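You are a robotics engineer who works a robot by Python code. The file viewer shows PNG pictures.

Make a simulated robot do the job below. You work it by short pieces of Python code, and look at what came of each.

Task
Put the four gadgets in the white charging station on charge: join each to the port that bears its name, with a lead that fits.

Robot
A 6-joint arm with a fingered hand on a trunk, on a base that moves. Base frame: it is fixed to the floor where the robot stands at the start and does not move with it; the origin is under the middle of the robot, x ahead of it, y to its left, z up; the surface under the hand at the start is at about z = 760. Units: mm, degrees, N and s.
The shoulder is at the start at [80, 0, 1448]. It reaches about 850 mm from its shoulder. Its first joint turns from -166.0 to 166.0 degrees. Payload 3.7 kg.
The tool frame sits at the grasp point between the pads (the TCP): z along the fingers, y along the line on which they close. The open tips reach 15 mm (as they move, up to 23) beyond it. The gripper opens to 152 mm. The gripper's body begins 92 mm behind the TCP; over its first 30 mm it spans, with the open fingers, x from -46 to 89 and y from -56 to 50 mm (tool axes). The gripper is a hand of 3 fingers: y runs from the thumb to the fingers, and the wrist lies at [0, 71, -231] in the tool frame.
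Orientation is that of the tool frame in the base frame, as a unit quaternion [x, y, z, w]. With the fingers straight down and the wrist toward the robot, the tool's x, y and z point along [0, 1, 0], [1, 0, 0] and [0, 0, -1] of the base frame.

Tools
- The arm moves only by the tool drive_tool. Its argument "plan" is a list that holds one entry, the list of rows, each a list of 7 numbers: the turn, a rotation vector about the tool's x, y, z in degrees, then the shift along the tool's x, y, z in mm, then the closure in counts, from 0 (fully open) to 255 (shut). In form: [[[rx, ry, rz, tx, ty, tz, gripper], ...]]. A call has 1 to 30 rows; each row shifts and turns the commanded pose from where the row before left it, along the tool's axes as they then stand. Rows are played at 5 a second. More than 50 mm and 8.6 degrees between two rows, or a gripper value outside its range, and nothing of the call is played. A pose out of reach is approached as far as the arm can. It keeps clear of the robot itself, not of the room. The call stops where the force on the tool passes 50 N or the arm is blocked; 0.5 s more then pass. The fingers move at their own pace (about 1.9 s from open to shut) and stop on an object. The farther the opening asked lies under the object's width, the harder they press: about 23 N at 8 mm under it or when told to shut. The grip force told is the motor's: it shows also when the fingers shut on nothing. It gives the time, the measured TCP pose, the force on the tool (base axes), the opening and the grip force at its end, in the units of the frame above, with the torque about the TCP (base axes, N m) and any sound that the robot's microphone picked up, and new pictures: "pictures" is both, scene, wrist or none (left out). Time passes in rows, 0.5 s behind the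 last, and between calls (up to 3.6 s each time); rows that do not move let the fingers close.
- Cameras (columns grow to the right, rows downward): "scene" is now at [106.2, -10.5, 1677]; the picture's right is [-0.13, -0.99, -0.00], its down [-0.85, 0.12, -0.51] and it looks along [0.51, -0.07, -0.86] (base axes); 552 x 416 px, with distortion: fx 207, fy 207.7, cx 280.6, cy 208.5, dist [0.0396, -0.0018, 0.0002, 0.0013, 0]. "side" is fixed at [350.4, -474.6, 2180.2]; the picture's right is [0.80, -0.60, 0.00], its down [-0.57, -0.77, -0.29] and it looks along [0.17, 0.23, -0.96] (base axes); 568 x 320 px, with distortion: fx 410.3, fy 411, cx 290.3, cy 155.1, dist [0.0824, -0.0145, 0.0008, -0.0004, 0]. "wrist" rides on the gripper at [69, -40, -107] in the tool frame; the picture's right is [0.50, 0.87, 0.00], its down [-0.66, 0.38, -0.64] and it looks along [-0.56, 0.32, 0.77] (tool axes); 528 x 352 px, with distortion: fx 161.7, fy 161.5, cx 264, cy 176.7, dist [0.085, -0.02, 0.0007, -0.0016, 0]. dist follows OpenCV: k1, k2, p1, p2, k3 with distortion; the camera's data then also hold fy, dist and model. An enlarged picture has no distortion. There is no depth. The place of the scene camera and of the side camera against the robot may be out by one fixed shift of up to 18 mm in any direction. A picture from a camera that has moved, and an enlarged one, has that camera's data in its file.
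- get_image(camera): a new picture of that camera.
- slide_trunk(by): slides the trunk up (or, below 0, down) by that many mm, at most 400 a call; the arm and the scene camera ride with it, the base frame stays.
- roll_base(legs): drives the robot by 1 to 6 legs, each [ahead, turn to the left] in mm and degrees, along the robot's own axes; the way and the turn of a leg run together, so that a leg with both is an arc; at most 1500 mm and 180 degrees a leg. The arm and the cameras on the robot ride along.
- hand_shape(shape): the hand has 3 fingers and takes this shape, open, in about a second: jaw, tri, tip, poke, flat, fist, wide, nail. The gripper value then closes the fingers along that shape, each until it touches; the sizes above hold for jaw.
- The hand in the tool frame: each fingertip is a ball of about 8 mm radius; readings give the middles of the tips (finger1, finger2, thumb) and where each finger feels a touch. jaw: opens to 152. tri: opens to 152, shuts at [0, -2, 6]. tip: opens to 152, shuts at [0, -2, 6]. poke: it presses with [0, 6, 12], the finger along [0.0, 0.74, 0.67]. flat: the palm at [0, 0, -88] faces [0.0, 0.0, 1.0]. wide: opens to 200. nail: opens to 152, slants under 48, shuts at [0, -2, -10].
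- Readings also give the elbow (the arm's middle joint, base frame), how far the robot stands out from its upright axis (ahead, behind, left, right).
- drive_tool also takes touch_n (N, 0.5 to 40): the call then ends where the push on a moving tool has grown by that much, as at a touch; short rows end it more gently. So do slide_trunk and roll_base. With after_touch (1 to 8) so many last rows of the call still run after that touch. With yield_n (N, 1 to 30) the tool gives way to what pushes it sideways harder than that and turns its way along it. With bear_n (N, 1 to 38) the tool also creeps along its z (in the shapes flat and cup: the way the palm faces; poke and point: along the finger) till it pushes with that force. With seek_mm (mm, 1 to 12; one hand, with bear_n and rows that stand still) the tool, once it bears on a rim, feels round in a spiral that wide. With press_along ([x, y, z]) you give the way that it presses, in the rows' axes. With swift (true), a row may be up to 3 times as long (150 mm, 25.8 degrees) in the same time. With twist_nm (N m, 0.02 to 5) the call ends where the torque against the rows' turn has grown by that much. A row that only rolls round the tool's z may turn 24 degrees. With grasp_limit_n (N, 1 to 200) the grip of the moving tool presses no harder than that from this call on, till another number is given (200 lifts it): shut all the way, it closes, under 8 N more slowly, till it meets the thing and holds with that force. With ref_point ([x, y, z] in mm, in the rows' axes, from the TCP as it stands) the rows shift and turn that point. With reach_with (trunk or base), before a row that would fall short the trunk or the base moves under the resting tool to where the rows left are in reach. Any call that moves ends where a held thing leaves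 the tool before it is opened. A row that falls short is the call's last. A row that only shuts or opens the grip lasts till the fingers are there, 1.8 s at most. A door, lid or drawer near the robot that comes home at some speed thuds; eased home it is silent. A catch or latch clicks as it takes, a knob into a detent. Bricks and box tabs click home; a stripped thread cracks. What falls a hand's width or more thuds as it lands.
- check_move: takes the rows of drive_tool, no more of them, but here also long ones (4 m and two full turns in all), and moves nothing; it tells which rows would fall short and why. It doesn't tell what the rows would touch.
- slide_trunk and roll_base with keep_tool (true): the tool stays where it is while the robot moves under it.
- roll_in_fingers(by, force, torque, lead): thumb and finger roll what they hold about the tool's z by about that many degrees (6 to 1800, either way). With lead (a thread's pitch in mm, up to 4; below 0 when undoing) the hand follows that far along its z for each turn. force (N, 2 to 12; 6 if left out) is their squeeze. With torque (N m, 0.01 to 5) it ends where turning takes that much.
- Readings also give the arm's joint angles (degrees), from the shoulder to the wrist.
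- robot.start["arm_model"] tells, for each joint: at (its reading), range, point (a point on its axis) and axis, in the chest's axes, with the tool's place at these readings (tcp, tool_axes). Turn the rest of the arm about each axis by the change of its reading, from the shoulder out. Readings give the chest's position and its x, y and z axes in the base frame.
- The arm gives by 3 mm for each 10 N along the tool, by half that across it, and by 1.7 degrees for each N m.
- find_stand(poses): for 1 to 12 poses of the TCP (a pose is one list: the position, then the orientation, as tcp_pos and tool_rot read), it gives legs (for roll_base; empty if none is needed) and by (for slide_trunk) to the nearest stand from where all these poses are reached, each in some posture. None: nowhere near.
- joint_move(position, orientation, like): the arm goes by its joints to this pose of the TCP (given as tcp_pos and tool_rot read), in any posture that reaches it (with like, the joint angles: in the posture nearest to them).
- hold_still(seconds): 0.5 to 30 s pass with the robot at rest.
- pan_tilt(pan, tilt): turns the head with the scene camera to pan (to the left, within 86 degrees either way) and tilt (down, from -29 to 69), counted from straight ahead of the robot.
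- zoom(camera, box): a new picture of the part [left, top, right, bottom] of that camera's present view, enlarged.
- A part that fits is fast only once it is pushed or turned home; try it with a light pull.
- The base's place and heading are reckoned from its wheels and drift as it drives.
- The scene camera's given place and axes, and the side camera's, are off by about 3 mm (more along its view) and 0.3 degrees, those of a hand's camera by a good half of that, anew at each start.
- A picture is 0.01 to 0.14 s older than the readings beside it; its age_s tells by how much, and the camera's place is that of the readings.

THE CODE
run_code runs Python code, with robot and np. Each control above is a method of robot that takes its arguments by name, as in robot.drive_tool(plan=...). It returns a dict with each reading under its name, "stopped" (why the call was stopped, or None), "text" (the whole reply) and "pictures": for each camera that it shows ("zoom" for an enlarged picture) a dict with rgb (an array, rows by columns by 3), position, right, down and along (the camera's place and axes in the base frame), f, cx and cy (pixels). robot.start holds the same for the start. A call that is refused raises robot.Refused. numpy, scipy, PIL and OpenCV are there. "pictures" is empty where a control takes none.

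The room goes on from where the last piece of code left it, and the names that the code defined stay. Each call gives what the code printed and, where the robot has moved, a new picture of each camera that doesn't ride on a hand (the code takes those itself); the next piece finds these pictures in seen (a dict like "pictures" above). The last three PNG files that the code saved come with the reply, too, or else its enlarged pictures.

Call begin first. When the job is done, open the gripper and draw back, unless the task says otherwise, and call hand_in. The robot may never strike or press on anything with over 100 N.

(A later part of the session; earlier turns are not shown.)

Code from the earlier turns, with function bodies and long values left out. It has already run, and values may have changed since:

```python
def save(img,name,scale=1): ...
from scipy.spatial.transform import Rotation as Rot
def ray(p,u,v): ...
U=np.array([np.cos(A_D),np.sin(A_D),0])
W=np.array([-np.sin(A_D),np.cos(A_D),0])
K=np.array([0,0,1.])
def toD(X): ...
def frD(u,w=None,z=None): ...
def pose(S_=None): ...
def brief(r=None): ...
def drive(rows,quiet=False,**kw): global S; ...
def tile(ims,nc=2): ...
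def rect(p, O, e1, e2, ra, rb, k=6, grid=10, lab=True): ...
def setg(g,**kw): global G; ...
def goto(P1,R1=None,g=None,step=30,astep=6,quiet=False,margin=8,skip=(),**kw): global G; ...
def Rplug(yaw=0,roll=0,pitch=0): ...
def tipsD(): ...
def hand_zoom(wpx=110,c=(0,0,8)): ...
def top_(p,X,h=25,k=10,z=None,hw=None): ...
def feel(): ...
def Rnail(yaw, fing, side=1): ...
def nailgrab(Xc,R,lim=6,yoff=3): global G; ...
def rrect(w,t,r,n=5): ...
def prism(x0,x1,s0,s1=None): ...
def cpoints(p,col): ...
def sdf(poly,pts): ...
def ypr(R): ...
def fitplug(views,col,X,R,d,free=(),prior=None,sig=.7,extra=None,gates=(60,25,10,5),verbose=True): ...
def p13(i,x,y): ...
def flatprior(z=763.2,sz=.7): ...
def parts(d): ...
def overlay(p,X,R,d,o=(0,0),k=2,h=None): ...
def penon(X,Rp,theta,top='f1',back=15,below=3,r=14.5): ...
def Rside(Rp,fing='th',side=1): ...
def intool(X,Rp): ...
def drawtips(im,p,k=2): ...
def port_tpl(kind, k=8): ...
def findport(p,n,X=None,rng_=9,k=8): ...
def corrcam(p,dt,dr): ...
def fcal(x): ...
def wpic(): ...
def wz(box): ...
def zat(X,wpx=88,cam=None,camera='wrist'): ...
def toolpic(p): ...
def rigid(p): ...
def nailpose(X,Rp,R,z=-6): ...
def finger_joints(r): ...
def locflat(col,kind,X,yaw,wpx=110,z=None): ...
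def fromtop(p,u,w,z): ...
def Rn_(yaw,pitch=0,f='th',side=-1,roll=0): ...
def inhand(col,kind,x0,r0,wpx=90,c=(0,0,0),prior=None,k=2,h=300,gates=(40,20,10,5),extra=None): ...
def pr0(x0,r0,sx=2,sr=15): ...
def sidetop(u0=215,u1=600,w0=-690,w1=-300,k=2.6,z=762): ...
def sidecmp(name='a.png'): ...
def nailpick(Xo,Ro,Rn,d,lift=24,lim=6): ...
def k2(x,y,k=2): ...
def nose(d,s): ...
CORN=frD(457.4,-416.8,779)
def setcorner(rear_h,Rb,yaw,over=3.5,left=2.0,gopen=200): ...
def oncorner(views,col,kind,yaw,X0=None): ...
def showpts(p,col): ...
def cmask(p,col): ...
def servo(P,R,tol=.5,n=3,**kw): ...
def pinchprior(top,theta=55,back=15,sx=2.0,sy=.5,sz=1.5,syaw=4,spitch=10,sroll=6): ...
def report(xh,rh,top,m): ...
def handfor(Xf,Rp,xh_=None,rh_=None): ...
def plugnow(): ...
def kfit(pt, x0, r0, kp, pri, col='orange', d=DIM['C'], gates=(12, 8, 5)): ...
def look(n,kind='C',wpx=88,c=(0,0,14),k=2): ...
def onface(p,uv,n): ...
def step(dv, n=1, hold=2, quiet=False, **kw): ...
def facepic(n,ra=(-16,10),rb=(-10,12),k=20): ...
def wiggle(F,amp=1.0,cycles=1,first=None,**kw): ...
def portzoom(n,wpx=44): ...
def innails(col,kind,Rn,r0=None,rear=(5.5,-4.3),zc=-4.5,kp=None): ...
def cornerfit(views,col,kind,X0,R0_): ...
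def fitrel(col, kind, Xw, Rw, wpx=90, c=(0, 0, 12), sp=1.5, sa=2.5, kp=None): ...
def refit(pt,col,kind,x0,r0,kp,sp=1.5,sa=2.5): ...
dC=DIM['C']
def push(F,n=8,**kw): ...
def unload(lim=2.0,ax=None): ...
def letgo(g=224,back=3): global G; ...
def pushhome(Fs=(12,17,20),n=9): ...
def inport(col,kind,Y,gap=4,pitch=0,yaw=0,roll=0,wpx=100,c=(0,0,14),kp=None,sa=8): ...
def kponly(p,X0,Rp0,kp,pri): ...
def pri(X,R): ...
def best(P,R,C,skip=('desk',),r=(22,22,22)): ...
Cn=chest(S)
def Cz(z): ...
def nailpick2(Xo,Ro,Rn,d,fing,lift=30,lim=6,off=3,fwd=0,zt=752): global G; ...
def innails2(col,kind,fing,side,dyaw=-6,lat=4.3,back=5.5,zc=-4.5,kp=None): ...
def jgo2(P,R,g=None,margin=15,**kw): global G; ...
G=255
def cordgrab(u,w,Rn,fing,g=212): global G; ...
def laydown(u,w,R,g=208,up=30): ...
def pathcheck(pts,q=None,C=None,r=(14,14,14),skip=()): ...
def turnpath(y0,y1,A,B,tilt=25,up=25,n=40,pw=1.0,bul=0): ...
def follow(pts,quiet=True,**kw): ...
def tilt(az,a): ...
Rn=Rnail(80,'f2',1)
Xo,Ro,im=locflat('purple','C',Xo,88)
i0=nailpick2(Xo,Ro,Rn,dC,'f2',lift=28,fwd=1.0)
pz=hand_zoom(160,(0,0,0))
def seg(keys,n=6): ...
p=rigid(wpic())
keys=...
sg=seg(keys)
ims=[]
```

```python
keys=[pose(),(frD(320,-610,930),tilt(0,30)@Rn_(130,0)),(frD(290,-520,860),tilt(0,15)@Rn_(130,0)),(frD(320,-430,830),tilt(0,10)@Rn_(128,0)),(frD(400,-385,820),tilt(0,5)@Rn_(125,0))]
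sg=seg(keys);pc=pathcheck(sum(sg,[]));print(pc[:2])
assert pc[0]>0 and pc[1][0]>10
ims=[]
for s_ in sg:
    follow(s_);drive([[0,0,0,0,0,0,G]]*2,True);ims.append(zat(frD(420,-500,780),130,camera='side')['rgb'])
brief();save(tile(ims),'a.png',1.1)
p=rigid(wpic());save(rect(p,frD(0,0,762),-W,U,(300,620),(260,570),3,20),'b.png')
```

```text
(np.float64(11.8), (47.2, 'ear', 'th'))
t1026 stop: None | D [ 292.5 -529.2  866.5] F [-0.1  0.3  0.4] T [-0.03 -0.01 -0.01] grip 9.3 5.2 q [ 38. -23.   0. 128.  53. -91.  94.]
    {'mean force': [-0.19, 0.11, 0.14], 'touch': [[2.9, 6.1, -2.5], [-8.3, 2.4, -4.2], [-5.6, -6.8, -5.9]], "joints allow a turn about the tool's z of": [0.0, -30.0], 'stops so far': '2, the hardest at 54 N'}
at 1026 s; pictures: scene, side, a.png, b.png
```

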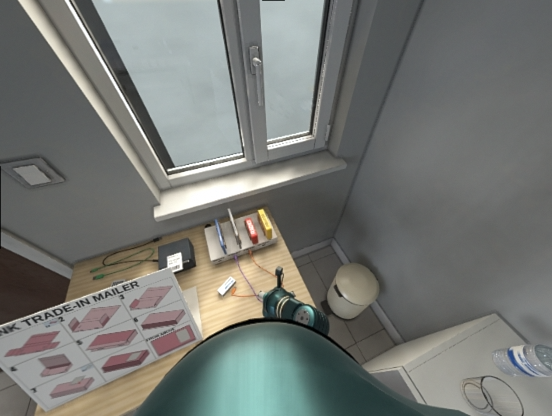

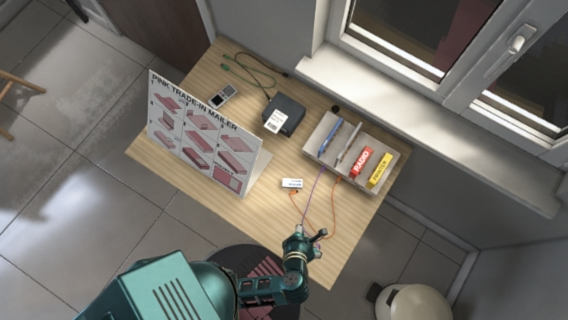

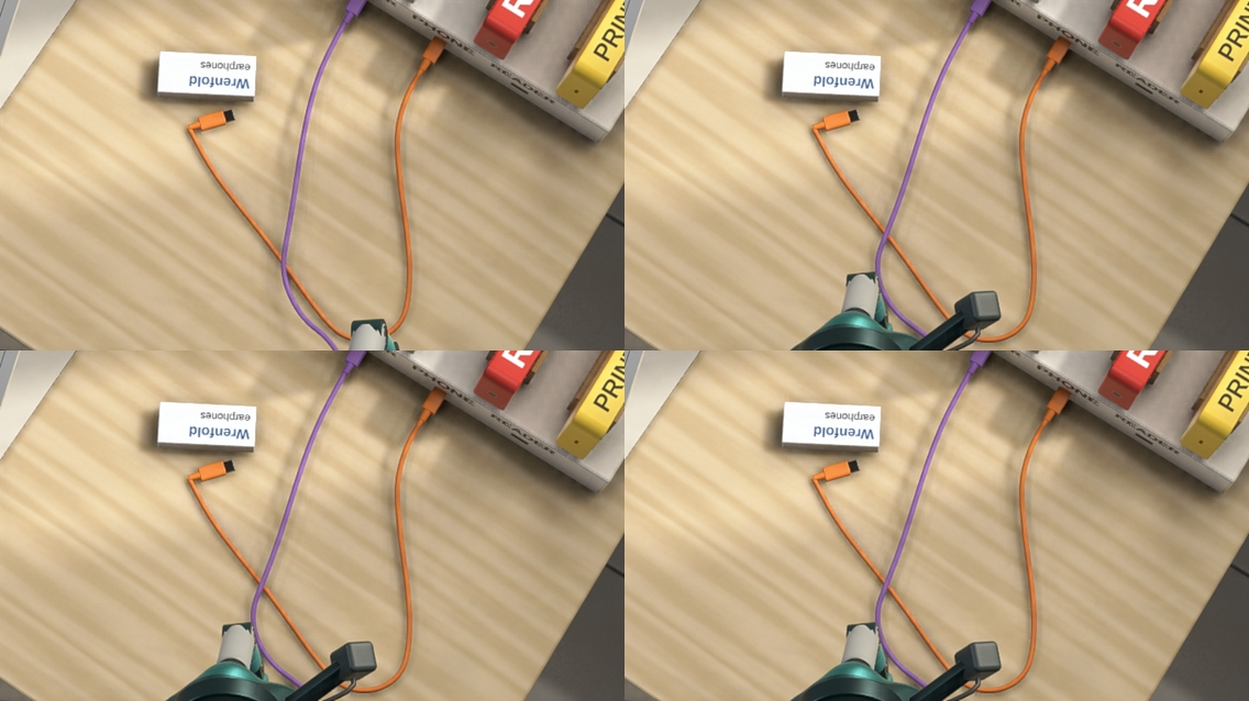

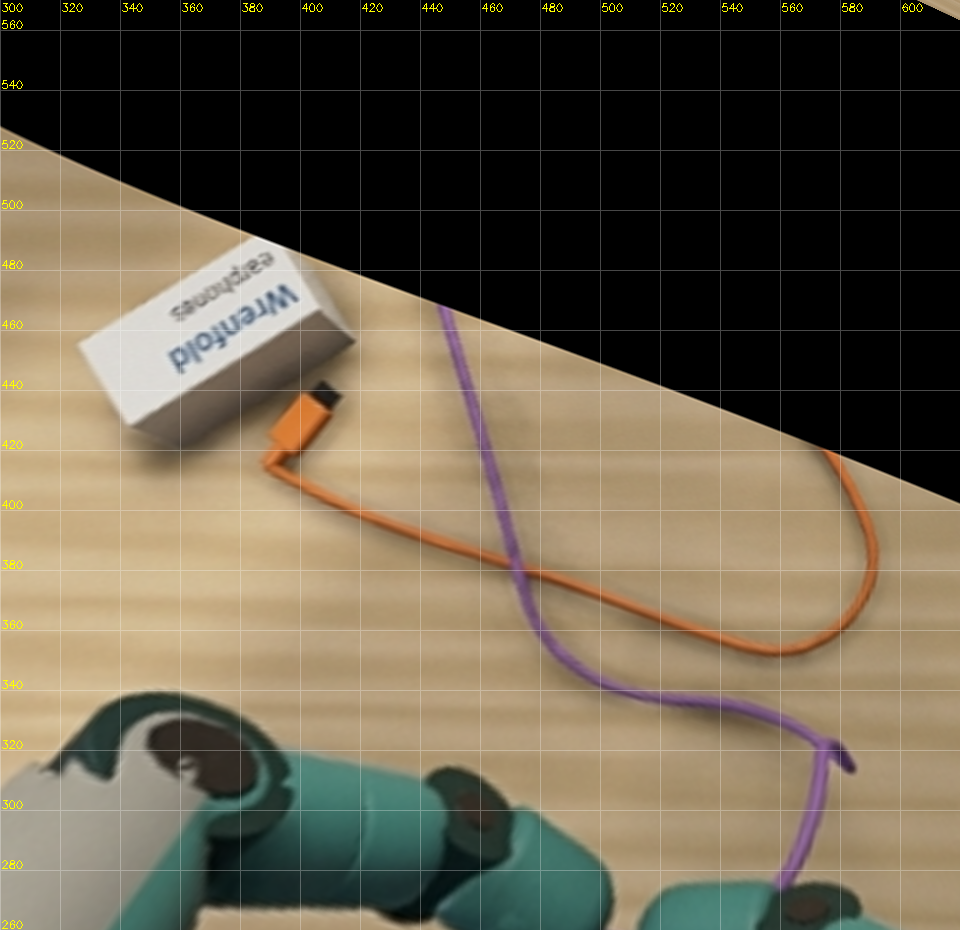

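```python
keys=[pose(),(frD(380,-520,850),tilt(0,5)@Rn_(128,0)),(frD(420,-440,820),Rn_(125,0)),(frD(465,-370,812),Rn_(120,0)),(frD(462,-412,800),Rn_(120,0))]
sg=seg(keys);pc=pathcheck(sum(sg,[]));print(pc[:2])
assert pc[0]>0 and pc[1][0]>10
ims=[]
for s_ in sg:
    follow(s_);drive([[0,0,0,0,0,0,G]]*2,True);ims.append(wpic()['rgb'])
brief();save(tile(ims),'a.png',1.2)
p=rigid(wpic());save(rect(p,frD(0,0,762),-W,U,(300,620),(260,570),3,20),'b.png')
```

```text
(np.float64(16.5), (13.8, 'reader', 'cam'))
t1035 stop: None | D [ 460.3 -410.2  799.6] F [ 0.   0.1 -0.6] T [-0.03  0.01  0.02] grip 9.4 5.7 q [-12.   5.   0.  93.  20. -63. 148.]
    {'mean force': [0.1, 0.1, 0.07], 'touch': [[4.2, 6.0, -2.6], [-9.2, 2.4, -3.6], [-5.6, -7.3, -4.2]], "joints allow a turn about the tool's z of": [10.0, -100.0], 'stops so far': '2, the hardest at 54 N'}
at 1035 s; pictures: scene, side, a.png, b.png
```

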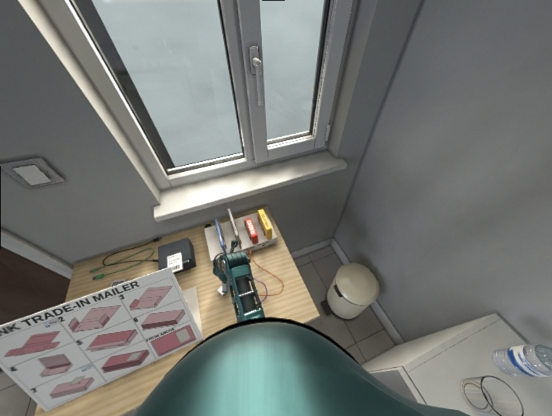

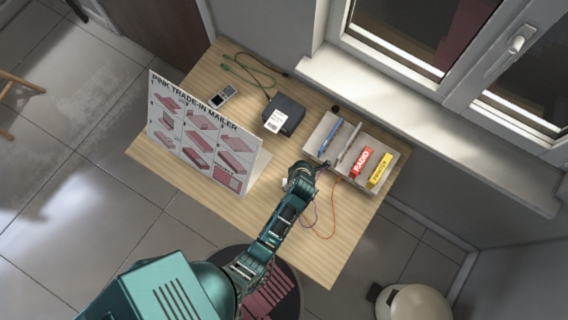

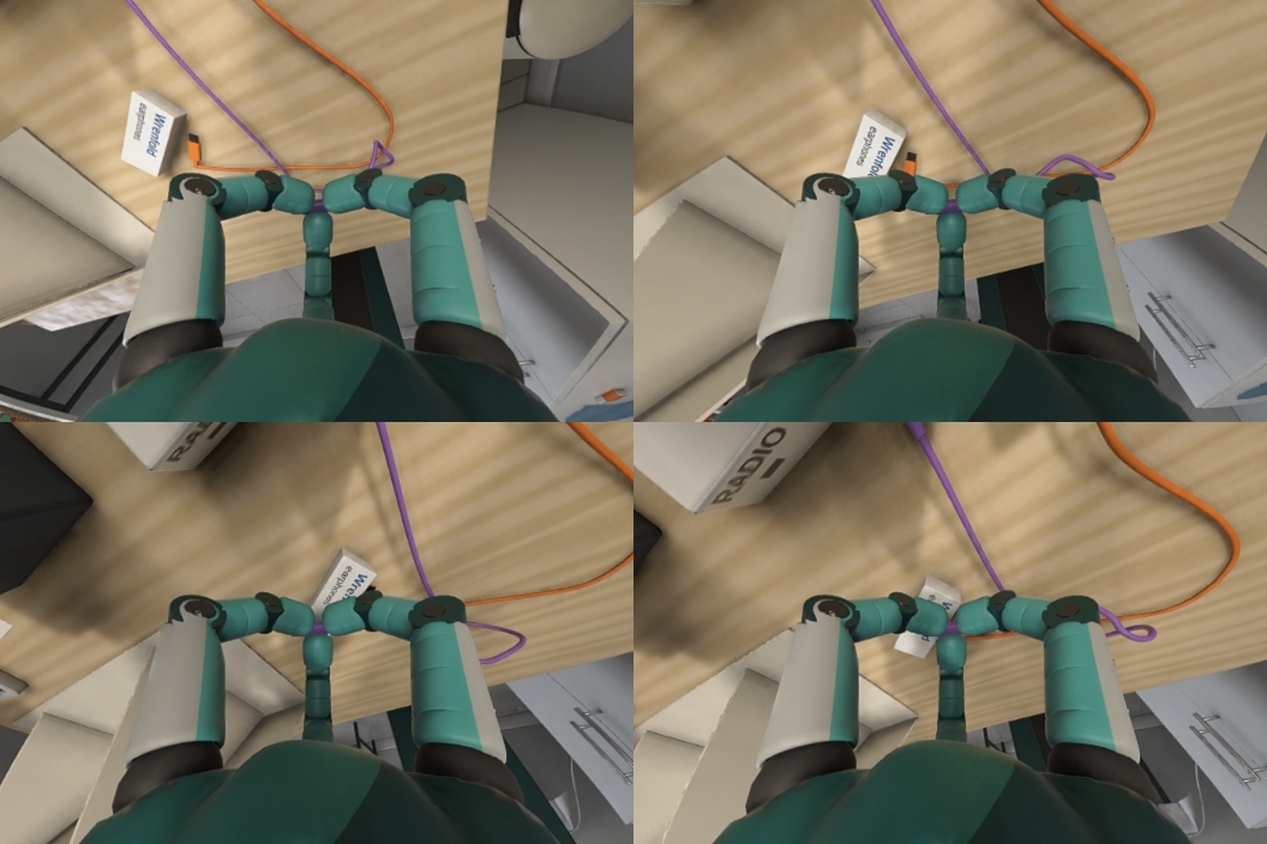

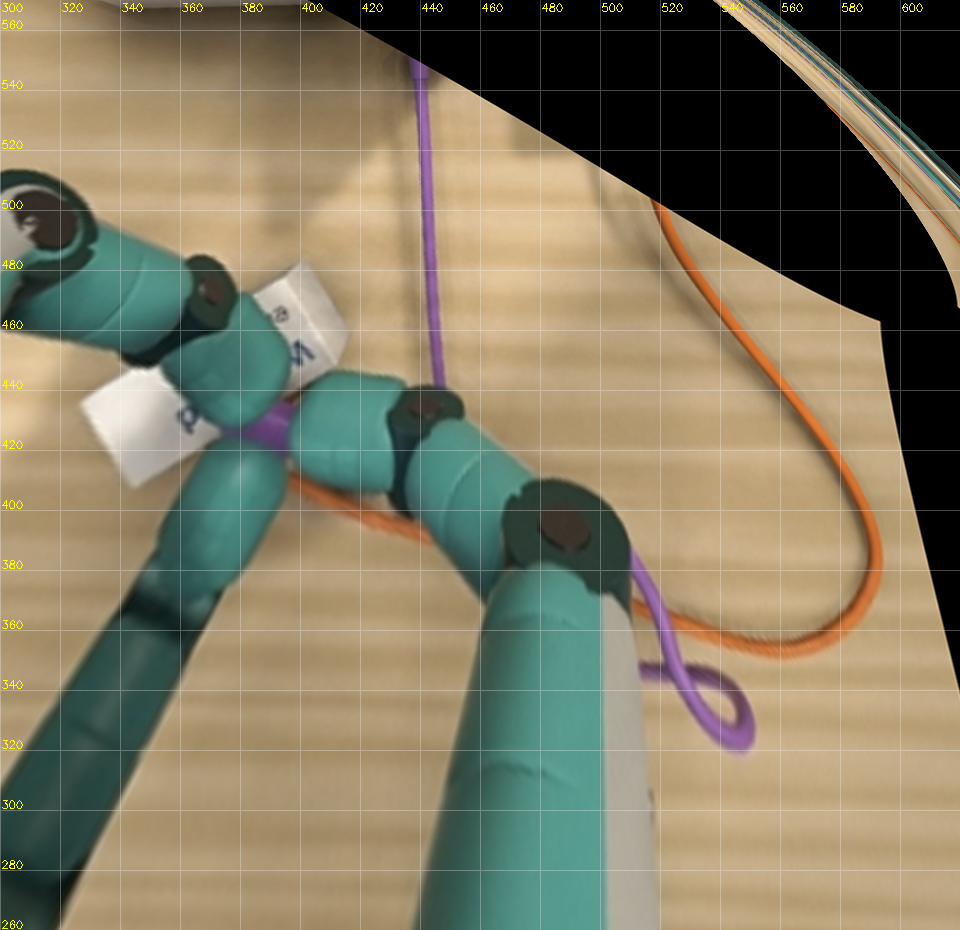

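```python
xn,rn,im=innails2('purple','C','f2',1,7,lat=5,back=8.5);save(im,'a.png');save(hand_zoom(110,(0,0,0))['rgb'],'b.png',2)
```

```text
in hand: front [-9.74 -6.05 -4.5 ] f [-0.57 -0.82  0.  ] l [-0.82  0.57 -0.  ]
rear tool [ 0.79  9.29 -4.5 ] rear (f,l,n) [-8.44  3.96  4.5 ] ypr rel [ 4.48 -0.    0.  ]
at 1035 s; pictures: a.png, b.png
```

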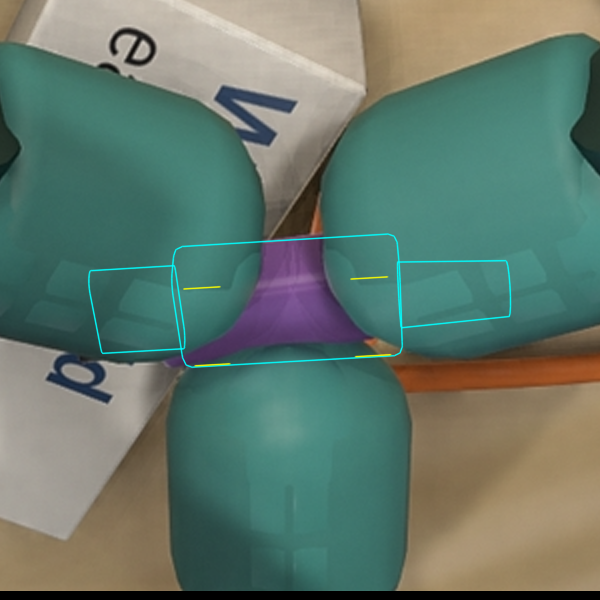

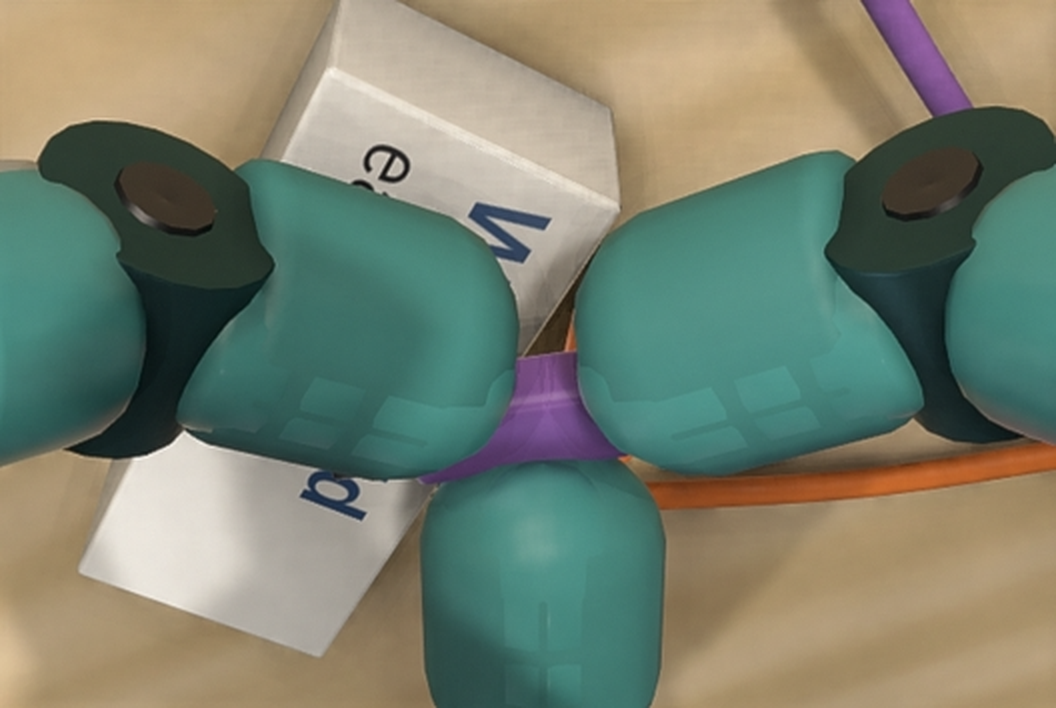

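```python
def onz(p,uv,z):
    o,dv=ray(p,*uv);return o+(z-o[2])/dv[2]*dv
p=rigid(hand_zoom(110,(0,0,0)));Cm=onz(p,np.array([619,205])/2,779);print(toD(Cm),toD(CORN))
def setcorner2(Cm,rear_h,Rb,yaw,over,left):
    Rp=Rplug(yaw);T=Cm+Rp@np.array([-over,left,0])-Rb@np.array([rear_h[0],rear_h[1],0])
    T[2]=783;goto(T,Rb,step=5,margin=0,skip=('ear',),quiet=True)
    step(-9*K,14,0,touch_n=1.2);feel()
Rb=Rnail(52,'f2',1)
setcorner2((Cm+CORN)/2,(0,8.3),Rb,58,2.0,1.0)
ims=[hand_zoom(110,(0,0,0))['rgb']]
for g in (229,222):
    setg(g,grasp_limit_n=200);drive([[0,0,0,0,0,0,G]]*5,True);ims.append(hand_zoom(110,(0,0,0))['rgb'])
S=robot.hold_still(seconds=2);ims.append(hand_zoom(110,(0,0,0))['rgb'])
save(tile(ims),'a.png',1.2)
```

```text
[ 457.7  -416.28  779.  ] [ 457.4 -416.8  779. ]
t1038 stop: stopped in row 6: the force on the tool changed by as much as was asked; the commanded pose now lies on the row's line, as far along as the tool got | D [ 464.1 -414.7  780.1] F [-0.8  0.3  0.7] T [0.04 0.02 0.01] grip 9.4 5.7 q [-13.   5.   0.  89.  16. -57. 155.]
    {'touch': [[3.1, 6.2, -2.6], [-9.3, 1.8, -3.7], [-4.7, -7.4, -5.4]], "joints allow a turn about the tool's z of": [10.0, -130.0], 'stops so far': '2, the hardest at 54 N', 'stopped in row 6': "the force on the tool changed by as much as was asked; the commanded pose now lies on the row's line, as far along as the tool got"}
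tips [[11.9, 5.8, -9.7], [-13.0, 7.6, -9.1], [0.2, -11.1, -10.3]] touch [[3.1, 6.2, -2.6], [-9.3, 1.8, -3.7], [-4.7, -7.4, -5.4]]
  tipsD [[463.2, -427.9, 789.8], [452.2, -405.5, 789.3], [474.5, -410.7, 790.4]]  touchD [[459.5, -419.9, 782.7], [458.9, -406.7, 783.8], [469.2, -407.5, 785.5]]
at 1044 s; pictures: scene, side, a.png
```

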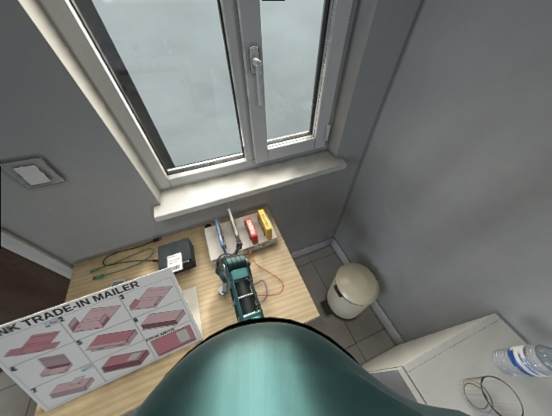

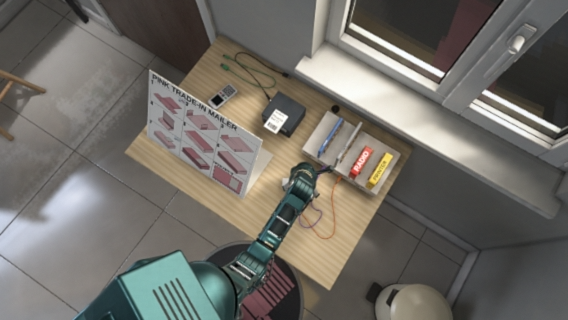

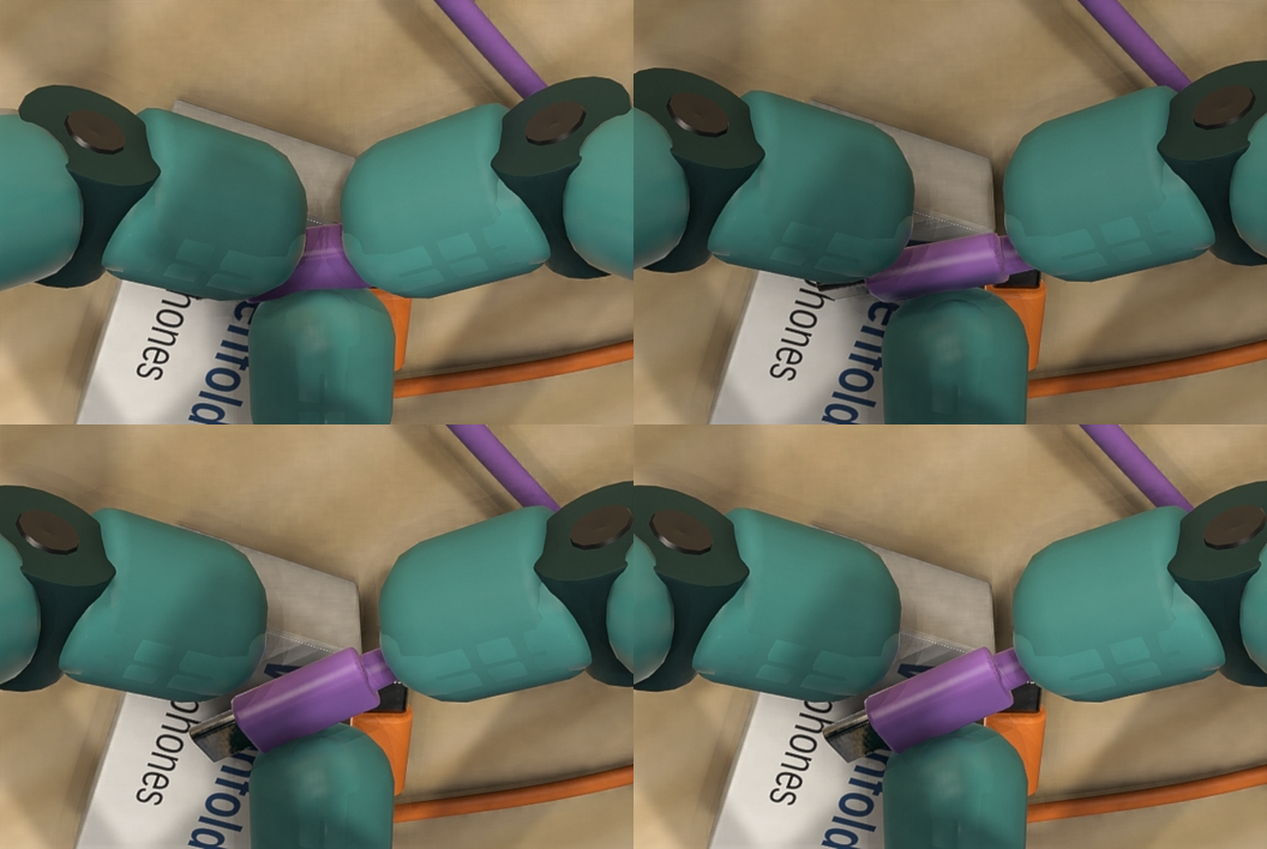

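```python
G=255;drive([[0,0,0,0,0,0,G]]*10,True,grasp_limit_n=6)
step(25*K,4,1);feel();i0=hand_zoom(110,(0,0,0))['rgb']
keys=[pose(),(frD(440,-520,830),Rn_(100,0)),(frD(430,-620,800),Rn_(98,0))]
for y in (98,110): print(y,best(frD(420,-620,762),Rn_(y,0),Cn)[1:])
save(i0,'a.png',2)
```

```text
t1048 stop: None | D [ 461.9 -415.3  805.1] F [-1.   0.2  0.3] T [ 0.05  0.04 -0.02] grip 7.0 3.8 q [-13.   5.   0.  94.  15. -62. 157.]
    {'touch': [[4.0, 7.9, -2.3], [-9.2, 2.3, -5.9], [-4.2, -6.5, -7.4]], "joints allow a turn about the tool's z of": [10.0, -100.0], 'stops so far': '2, the hardest at 54 N'}
tips [[10.3, 6.0, -8.9], [-11.7, 7.9, -8.6], [-0.2, -9.4, -10.2]] touch [[4.0, 7.9, -2.3], [-9.2, 2.3, -5.9], [-4.2, -6.5, -7.4]]
  tipsD [[460.3, -427.1, 814.0], [450.2, -407.4, 813.8], [470.6, -411.6, 815.3]]  touchD [[456.1, -421.9, 807.4], [456.4, -407.6, 811.0], [466.4, -408.9, 812.5]]
98 (41, (70.8, 'station', 'th'), array([ 21.,   6.,   0.,  83.,  29., -60., 131.]))
110 (48, (74.0, 'station', 'th'), array([ 23.,   8.,   0.,  81.,  35., -67., 118.]))
at 1048 s; pictures: scene, side, a.png
```

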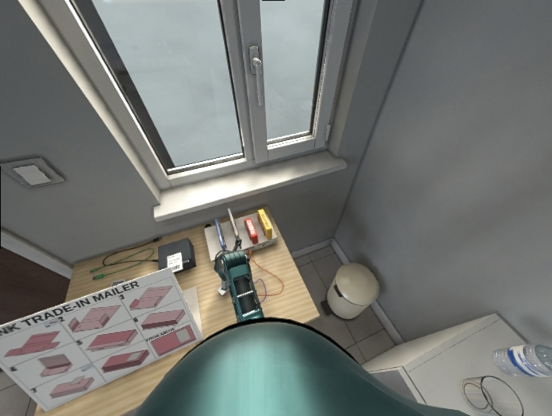

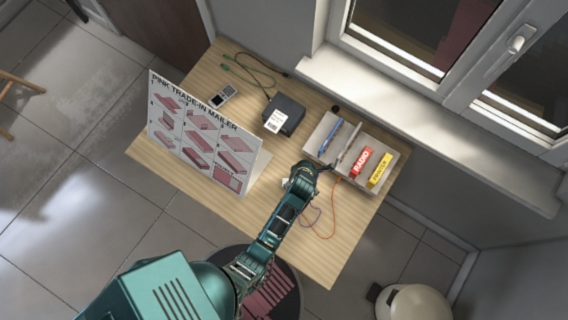

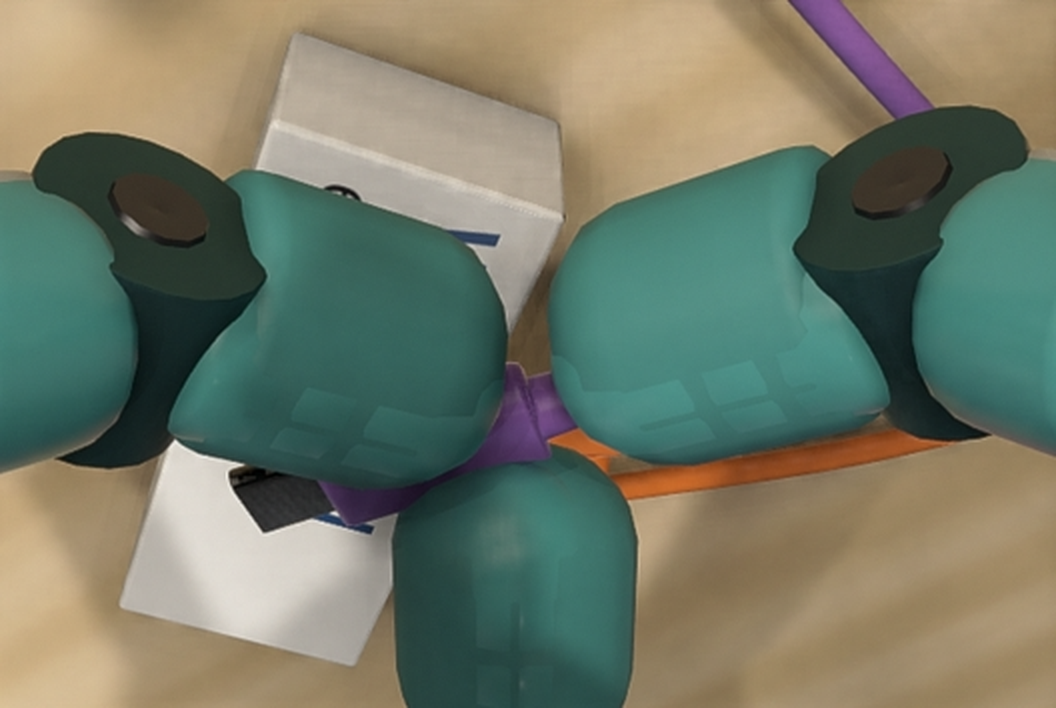

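```python
import inspect, time
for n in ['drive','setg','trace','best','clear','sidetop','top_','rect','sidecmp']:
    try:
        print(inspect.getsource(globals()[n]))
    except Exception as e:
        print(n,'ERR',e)
save(robot.get_image(camera='side')['pictures']['side']['rgb'],'a.png',2)
save(robot.get_image(camera='scene')['pictures']['scene']['rgb'],'b.png',2)
save(wpic()['rgb'],'c.png',2)
```

```text
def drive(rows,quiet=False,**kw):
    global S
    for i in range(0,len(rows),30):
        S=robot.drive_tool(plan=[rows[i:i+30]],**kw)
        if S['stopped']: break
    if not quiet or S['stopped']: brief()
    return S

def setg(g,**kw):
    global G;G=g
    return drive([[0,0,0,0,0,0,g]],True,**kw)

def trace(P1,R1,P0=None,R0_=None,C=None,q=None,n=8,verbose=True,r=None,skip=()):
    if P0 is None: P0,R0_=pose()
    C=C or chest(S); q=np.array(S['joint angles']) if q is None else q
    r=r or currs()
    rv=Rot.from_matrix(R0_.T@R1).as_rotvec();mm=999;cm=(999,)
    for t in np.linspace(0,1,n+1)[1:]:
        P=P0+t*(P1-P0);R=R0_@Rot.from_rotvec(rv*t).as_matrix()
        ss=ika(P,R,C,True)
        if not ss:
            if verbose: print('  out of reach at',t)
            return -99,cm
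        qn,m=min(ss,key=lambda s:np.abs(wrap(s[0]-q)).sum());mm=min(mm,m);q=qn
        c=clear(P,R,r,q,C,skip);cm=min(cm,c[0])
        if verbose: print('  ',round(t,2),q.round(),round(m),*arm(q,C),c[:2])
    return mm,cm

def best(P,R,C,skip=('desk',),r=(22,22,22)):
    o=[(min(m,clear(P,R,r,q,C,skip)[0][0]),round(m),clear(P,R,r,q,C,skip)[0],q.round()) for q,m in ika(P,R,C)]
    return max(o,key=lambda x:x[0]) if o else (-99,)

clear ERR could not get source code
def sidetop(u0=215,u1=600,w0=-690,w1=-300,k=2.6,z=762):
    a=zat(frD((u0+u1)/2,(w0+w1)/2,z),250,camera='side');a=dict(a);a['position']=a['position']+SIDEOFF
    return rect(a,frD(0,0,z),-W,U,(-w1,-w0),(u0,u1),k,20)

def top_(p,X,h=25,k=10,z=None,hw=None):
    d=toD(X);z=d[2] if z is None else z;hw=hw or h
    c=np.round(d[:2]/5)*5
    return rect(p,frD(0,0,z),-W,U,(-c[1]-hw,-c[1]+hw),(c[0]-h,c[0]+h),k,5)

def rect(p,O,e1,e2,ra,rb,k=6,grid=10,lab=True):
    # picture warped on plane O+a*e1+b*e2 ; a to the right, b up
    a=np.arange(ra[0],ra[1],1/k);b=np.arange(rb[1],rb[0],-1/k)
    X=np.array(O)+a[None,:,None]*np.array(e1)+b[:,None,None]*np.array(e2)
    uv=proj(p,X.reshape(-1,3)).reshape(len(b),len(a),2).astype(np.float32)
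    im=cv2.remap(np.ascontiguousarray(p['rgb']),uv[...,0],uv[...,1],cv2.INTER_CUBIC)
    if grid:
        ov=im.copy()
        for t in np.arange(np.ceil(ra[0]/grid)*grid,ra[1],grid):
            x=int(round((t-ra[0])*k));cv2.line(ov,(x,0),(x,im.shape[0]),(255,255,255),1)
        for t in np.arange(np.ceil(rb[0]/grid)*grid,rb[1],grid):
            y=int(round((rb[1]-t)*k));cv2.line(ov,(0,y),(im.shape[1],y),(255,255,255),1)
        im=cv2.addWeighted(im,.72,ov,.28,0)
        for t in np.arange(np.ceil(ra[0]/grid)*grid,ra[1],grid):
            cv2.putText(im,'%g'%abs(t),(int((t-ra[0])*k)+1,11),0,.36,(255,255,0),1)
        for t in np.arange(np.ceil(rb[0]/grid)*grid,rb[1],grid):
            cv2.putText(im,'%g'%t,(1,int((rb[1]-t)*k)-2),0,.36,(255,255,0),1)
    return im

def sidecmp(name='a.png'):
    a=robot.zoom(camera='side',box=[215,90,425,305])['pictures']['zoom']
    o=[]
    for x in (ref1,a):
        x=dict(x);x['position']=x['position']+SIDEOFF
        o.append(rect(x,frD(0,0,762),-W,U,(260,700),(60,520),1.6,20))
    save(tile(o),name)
at 1048 s; pictures: a.png, b.png, c.png
```

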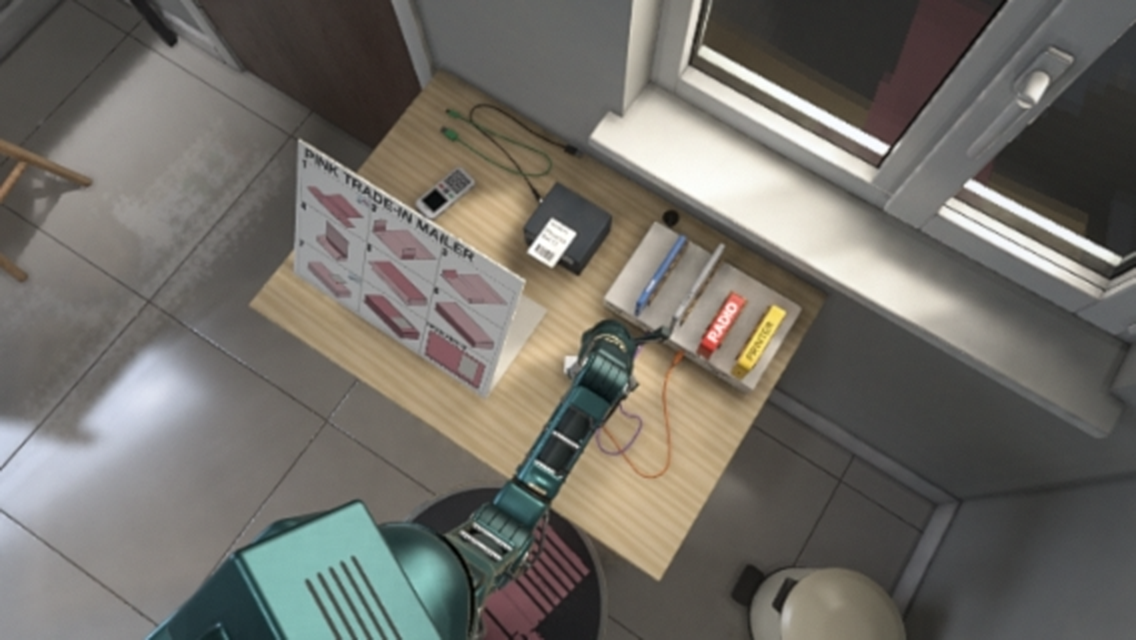

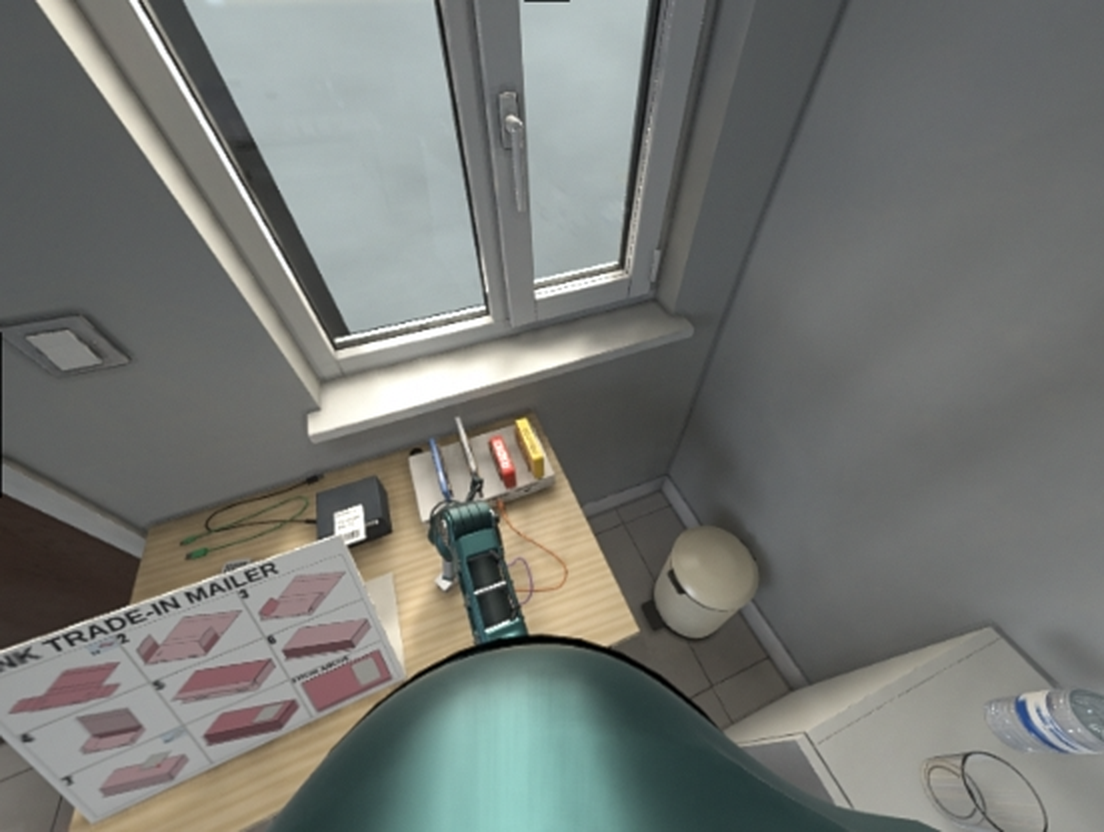

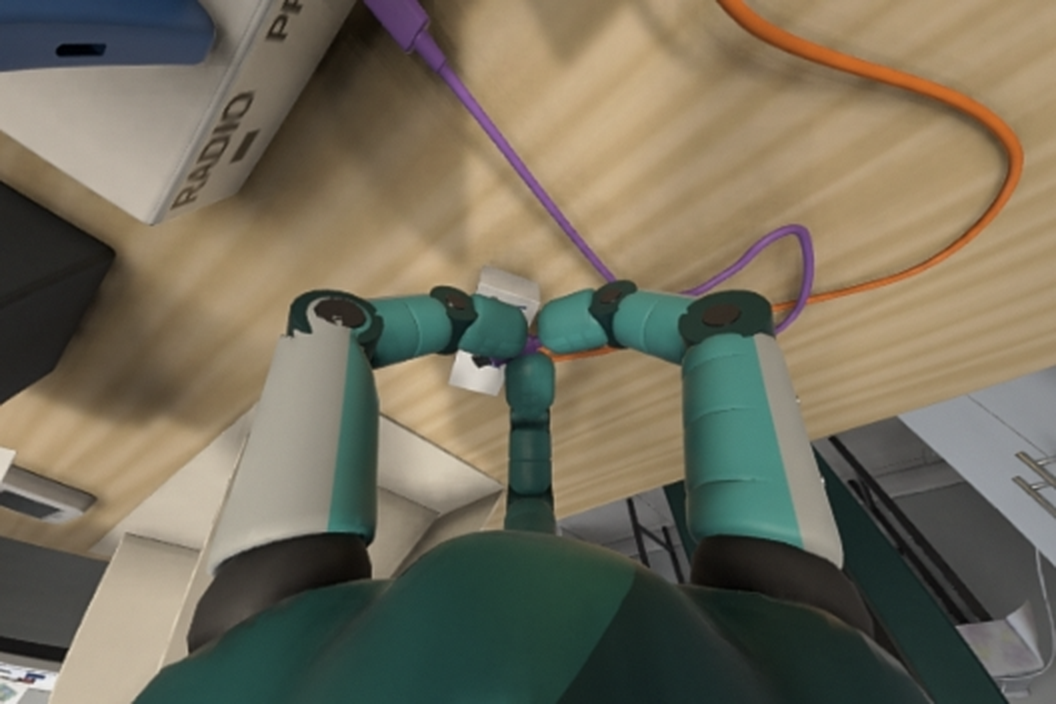

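```python
save(sidetop(215,600,-690,-300,2.4),'a.png')
brief();feel()
print(S['chest'] if 'chest' in S else [k for k in S])
```

```text
t1048 stop: None | D [ 461.9 -415.3  805.1] F [-1.   0.2  0.3] T [ 0.05  0.04 -0.02] grip 7.0 3.8 q [-13.   5.   0.  94.  15. -62. 157.]
    {'touch': [[4.0, 7.9, -2.3], [-9.2, 2.3, -5.9], [-4.2, -6.5, -7.4]], "joints allow a turn about the tool's z of": [10.0, -100.0], 'stops so far': '2, the hardest at 54 N'}
tips [[10.3, 6.0, -8.9], [-11.7, 7.9, -8.6], [-0.2, -9.4, -10.2]] touch [[4.0, 7.9, -2.3], [-9.2, 2.3, -5.9], [-4.2, -6.5, -7.4]]
  tipsD [[460.3, -427.1, 814.0], [450.2, -407.4, 813.8], [470.6, -411.6, 815.3]]  touchD [[456.1, -421.9, 807.4], [456.4, -407.6, 811.0], [466.4, -408.9, 812.5]]
['stopped', 'text', 'clock', 'tcp_pos', 'tool_rot', 'wrist_force', 'wrist_torque', 'grip_width', 'grip_force', 'shape', 'fingertips', 'touch', 'joint angles', 'elbow', "joints allow a turn about the tool's z of", 'trunk travel left (down, up)', 'robot x, y, heading', 'stands out', 'chest position', 'chest axes', 'head pan, tilt', 'stops so far', 'pictures']
at 1048 s; pictures: a.png
```

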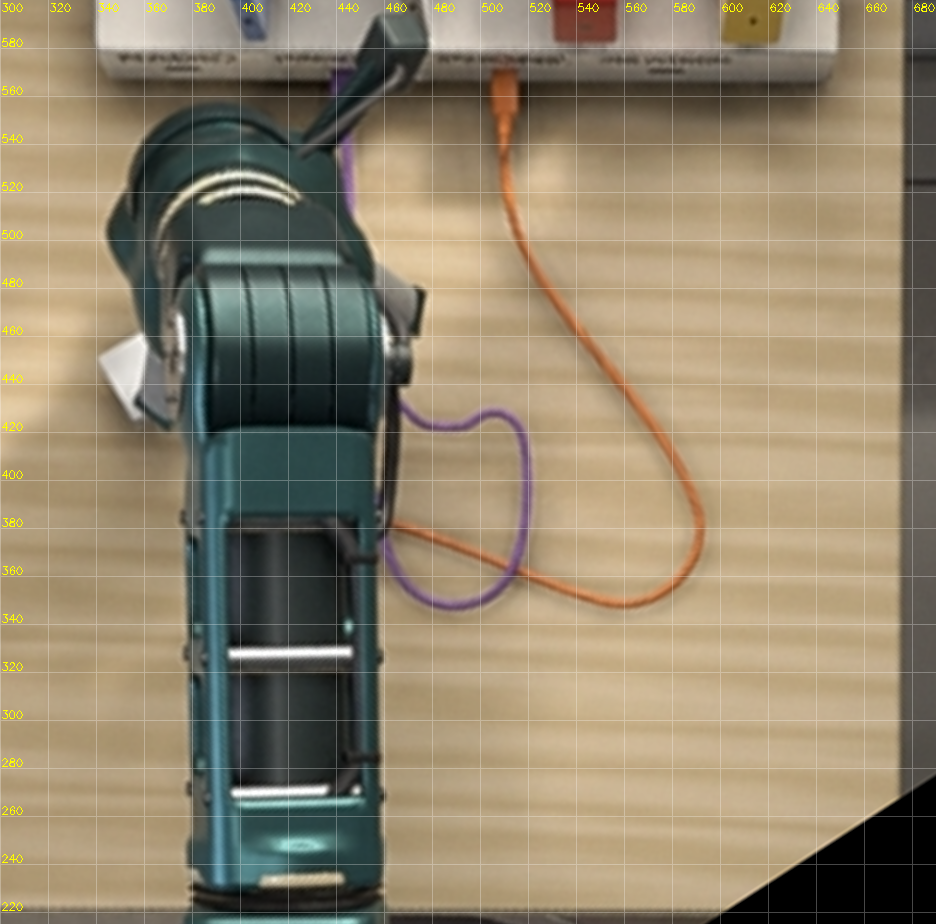

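```python
P,R=pose()
goto(frD(455,-500,815),Rn_(108),step=15,margin=0,skip=('ear','desk'),quiet=True)
goto(frD(440,-612,790),Rn_(104),step=12,margin=0,skip=('ear','desk'))
save(wpic()['rgb'],'b.png',2)
save(sidetop(215,600,-690,-300,2.4),'a.png')
```

```text
t1052 stop: None | D [ 439.  -613.2  792.1] F [-1.   0.3  0. ] T [-0.04 -0.01 -0.04] grip 7.0 4.4 q [ 20.   9.   0.  86.  30. -68. 130.]
    {'touch': [[4.2, 8.4, -1.9], [-8.8, 1.6, -4.3], [-4.9, -6.3, -6.3]], "joints allow a turn about the tool's z of": [30.0, -100.0], 'stops so far': '2, the hardest at 54 N'}
at 1052 s; pictures: scene, side, b.png, a.png
```

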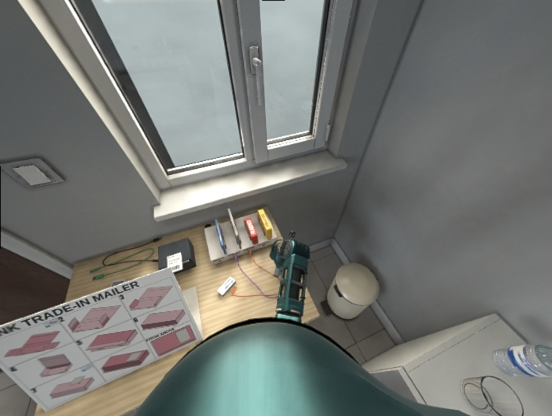

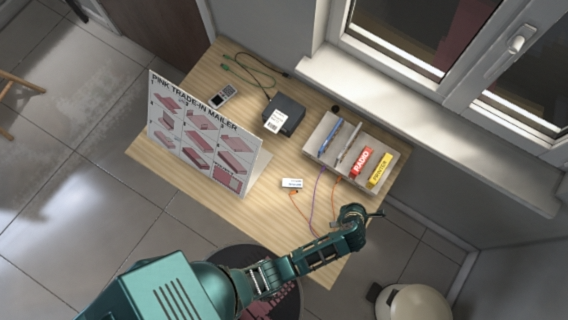

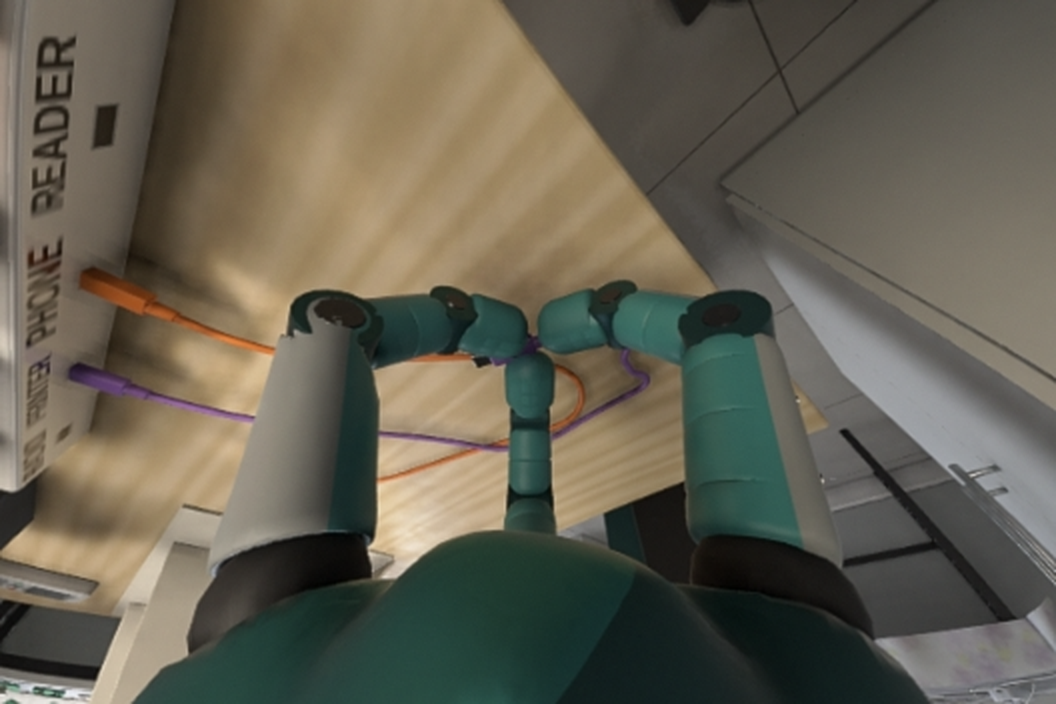

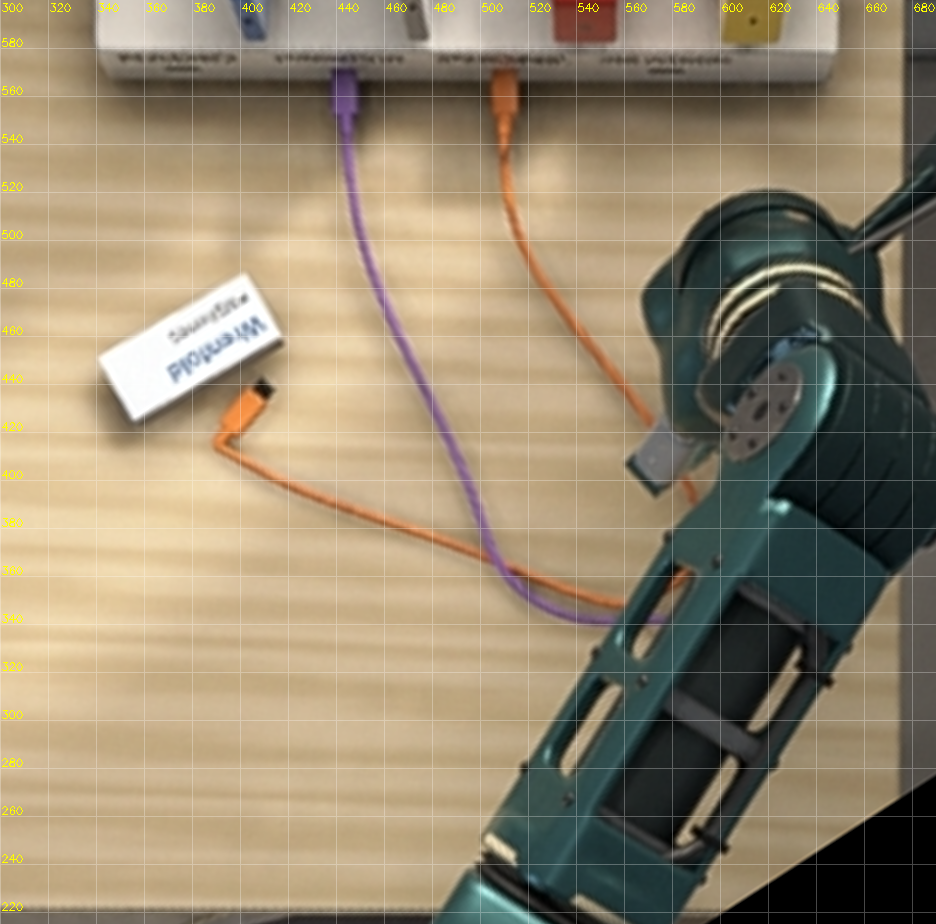

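```python
i=laydown(440,-612,Rn_(104),g=208,up=40)
brief()
save(tile([i,hand_zoom(200,(0,0,45))['rgb']]),'b.png')
goto(frD(430,-470,880),Rn_(104),step=25,quiet=True)
save(sidetop(215,600,-690,-300,2.4),'a.png')
```

```text
t1056 stop: stopped in row 5: the force on the tool changed by as much as was asked; the commanded pose now lies on the row's line, as far along as the tool got | D [ 442.5 -612.9  759. ] F [0.9 0.4 0.5] T [0.02 0.02 0.  ] grip 6.9 4.9 q [ 19.   9.   0.  78.  31. -61. 126.]
    {'touch': [[3.4, 7.2, -3.5], [-8.3, 2.0, -4.5], [-4.7, -5.2, -7.5]], "joints allow a turn about the tool's z of": [30.0, -310.0], 'stops so far': '2, the hardest at 54 N', 'stopped in row 5': "the force on the tool changed by as much as was asked; the commanded pose now lies on the row's line, as far along as the tool got"}
t1060 stop: None | D [ 441.6 -611.6  806.2] F [-0.8 -0.4  0.7] T [ 0.03  0.01 -0.01] grip 28.4 0.1 q [ 19.   9.   0.  90.  29. -70. 132.]
    {"joints allow a turn about the tool's z of": [30.0, -90.0], 'stops so far': '2, the hardest at 54 N'}
at 1062 s; pictures: scene, side, b.png, a.png
```

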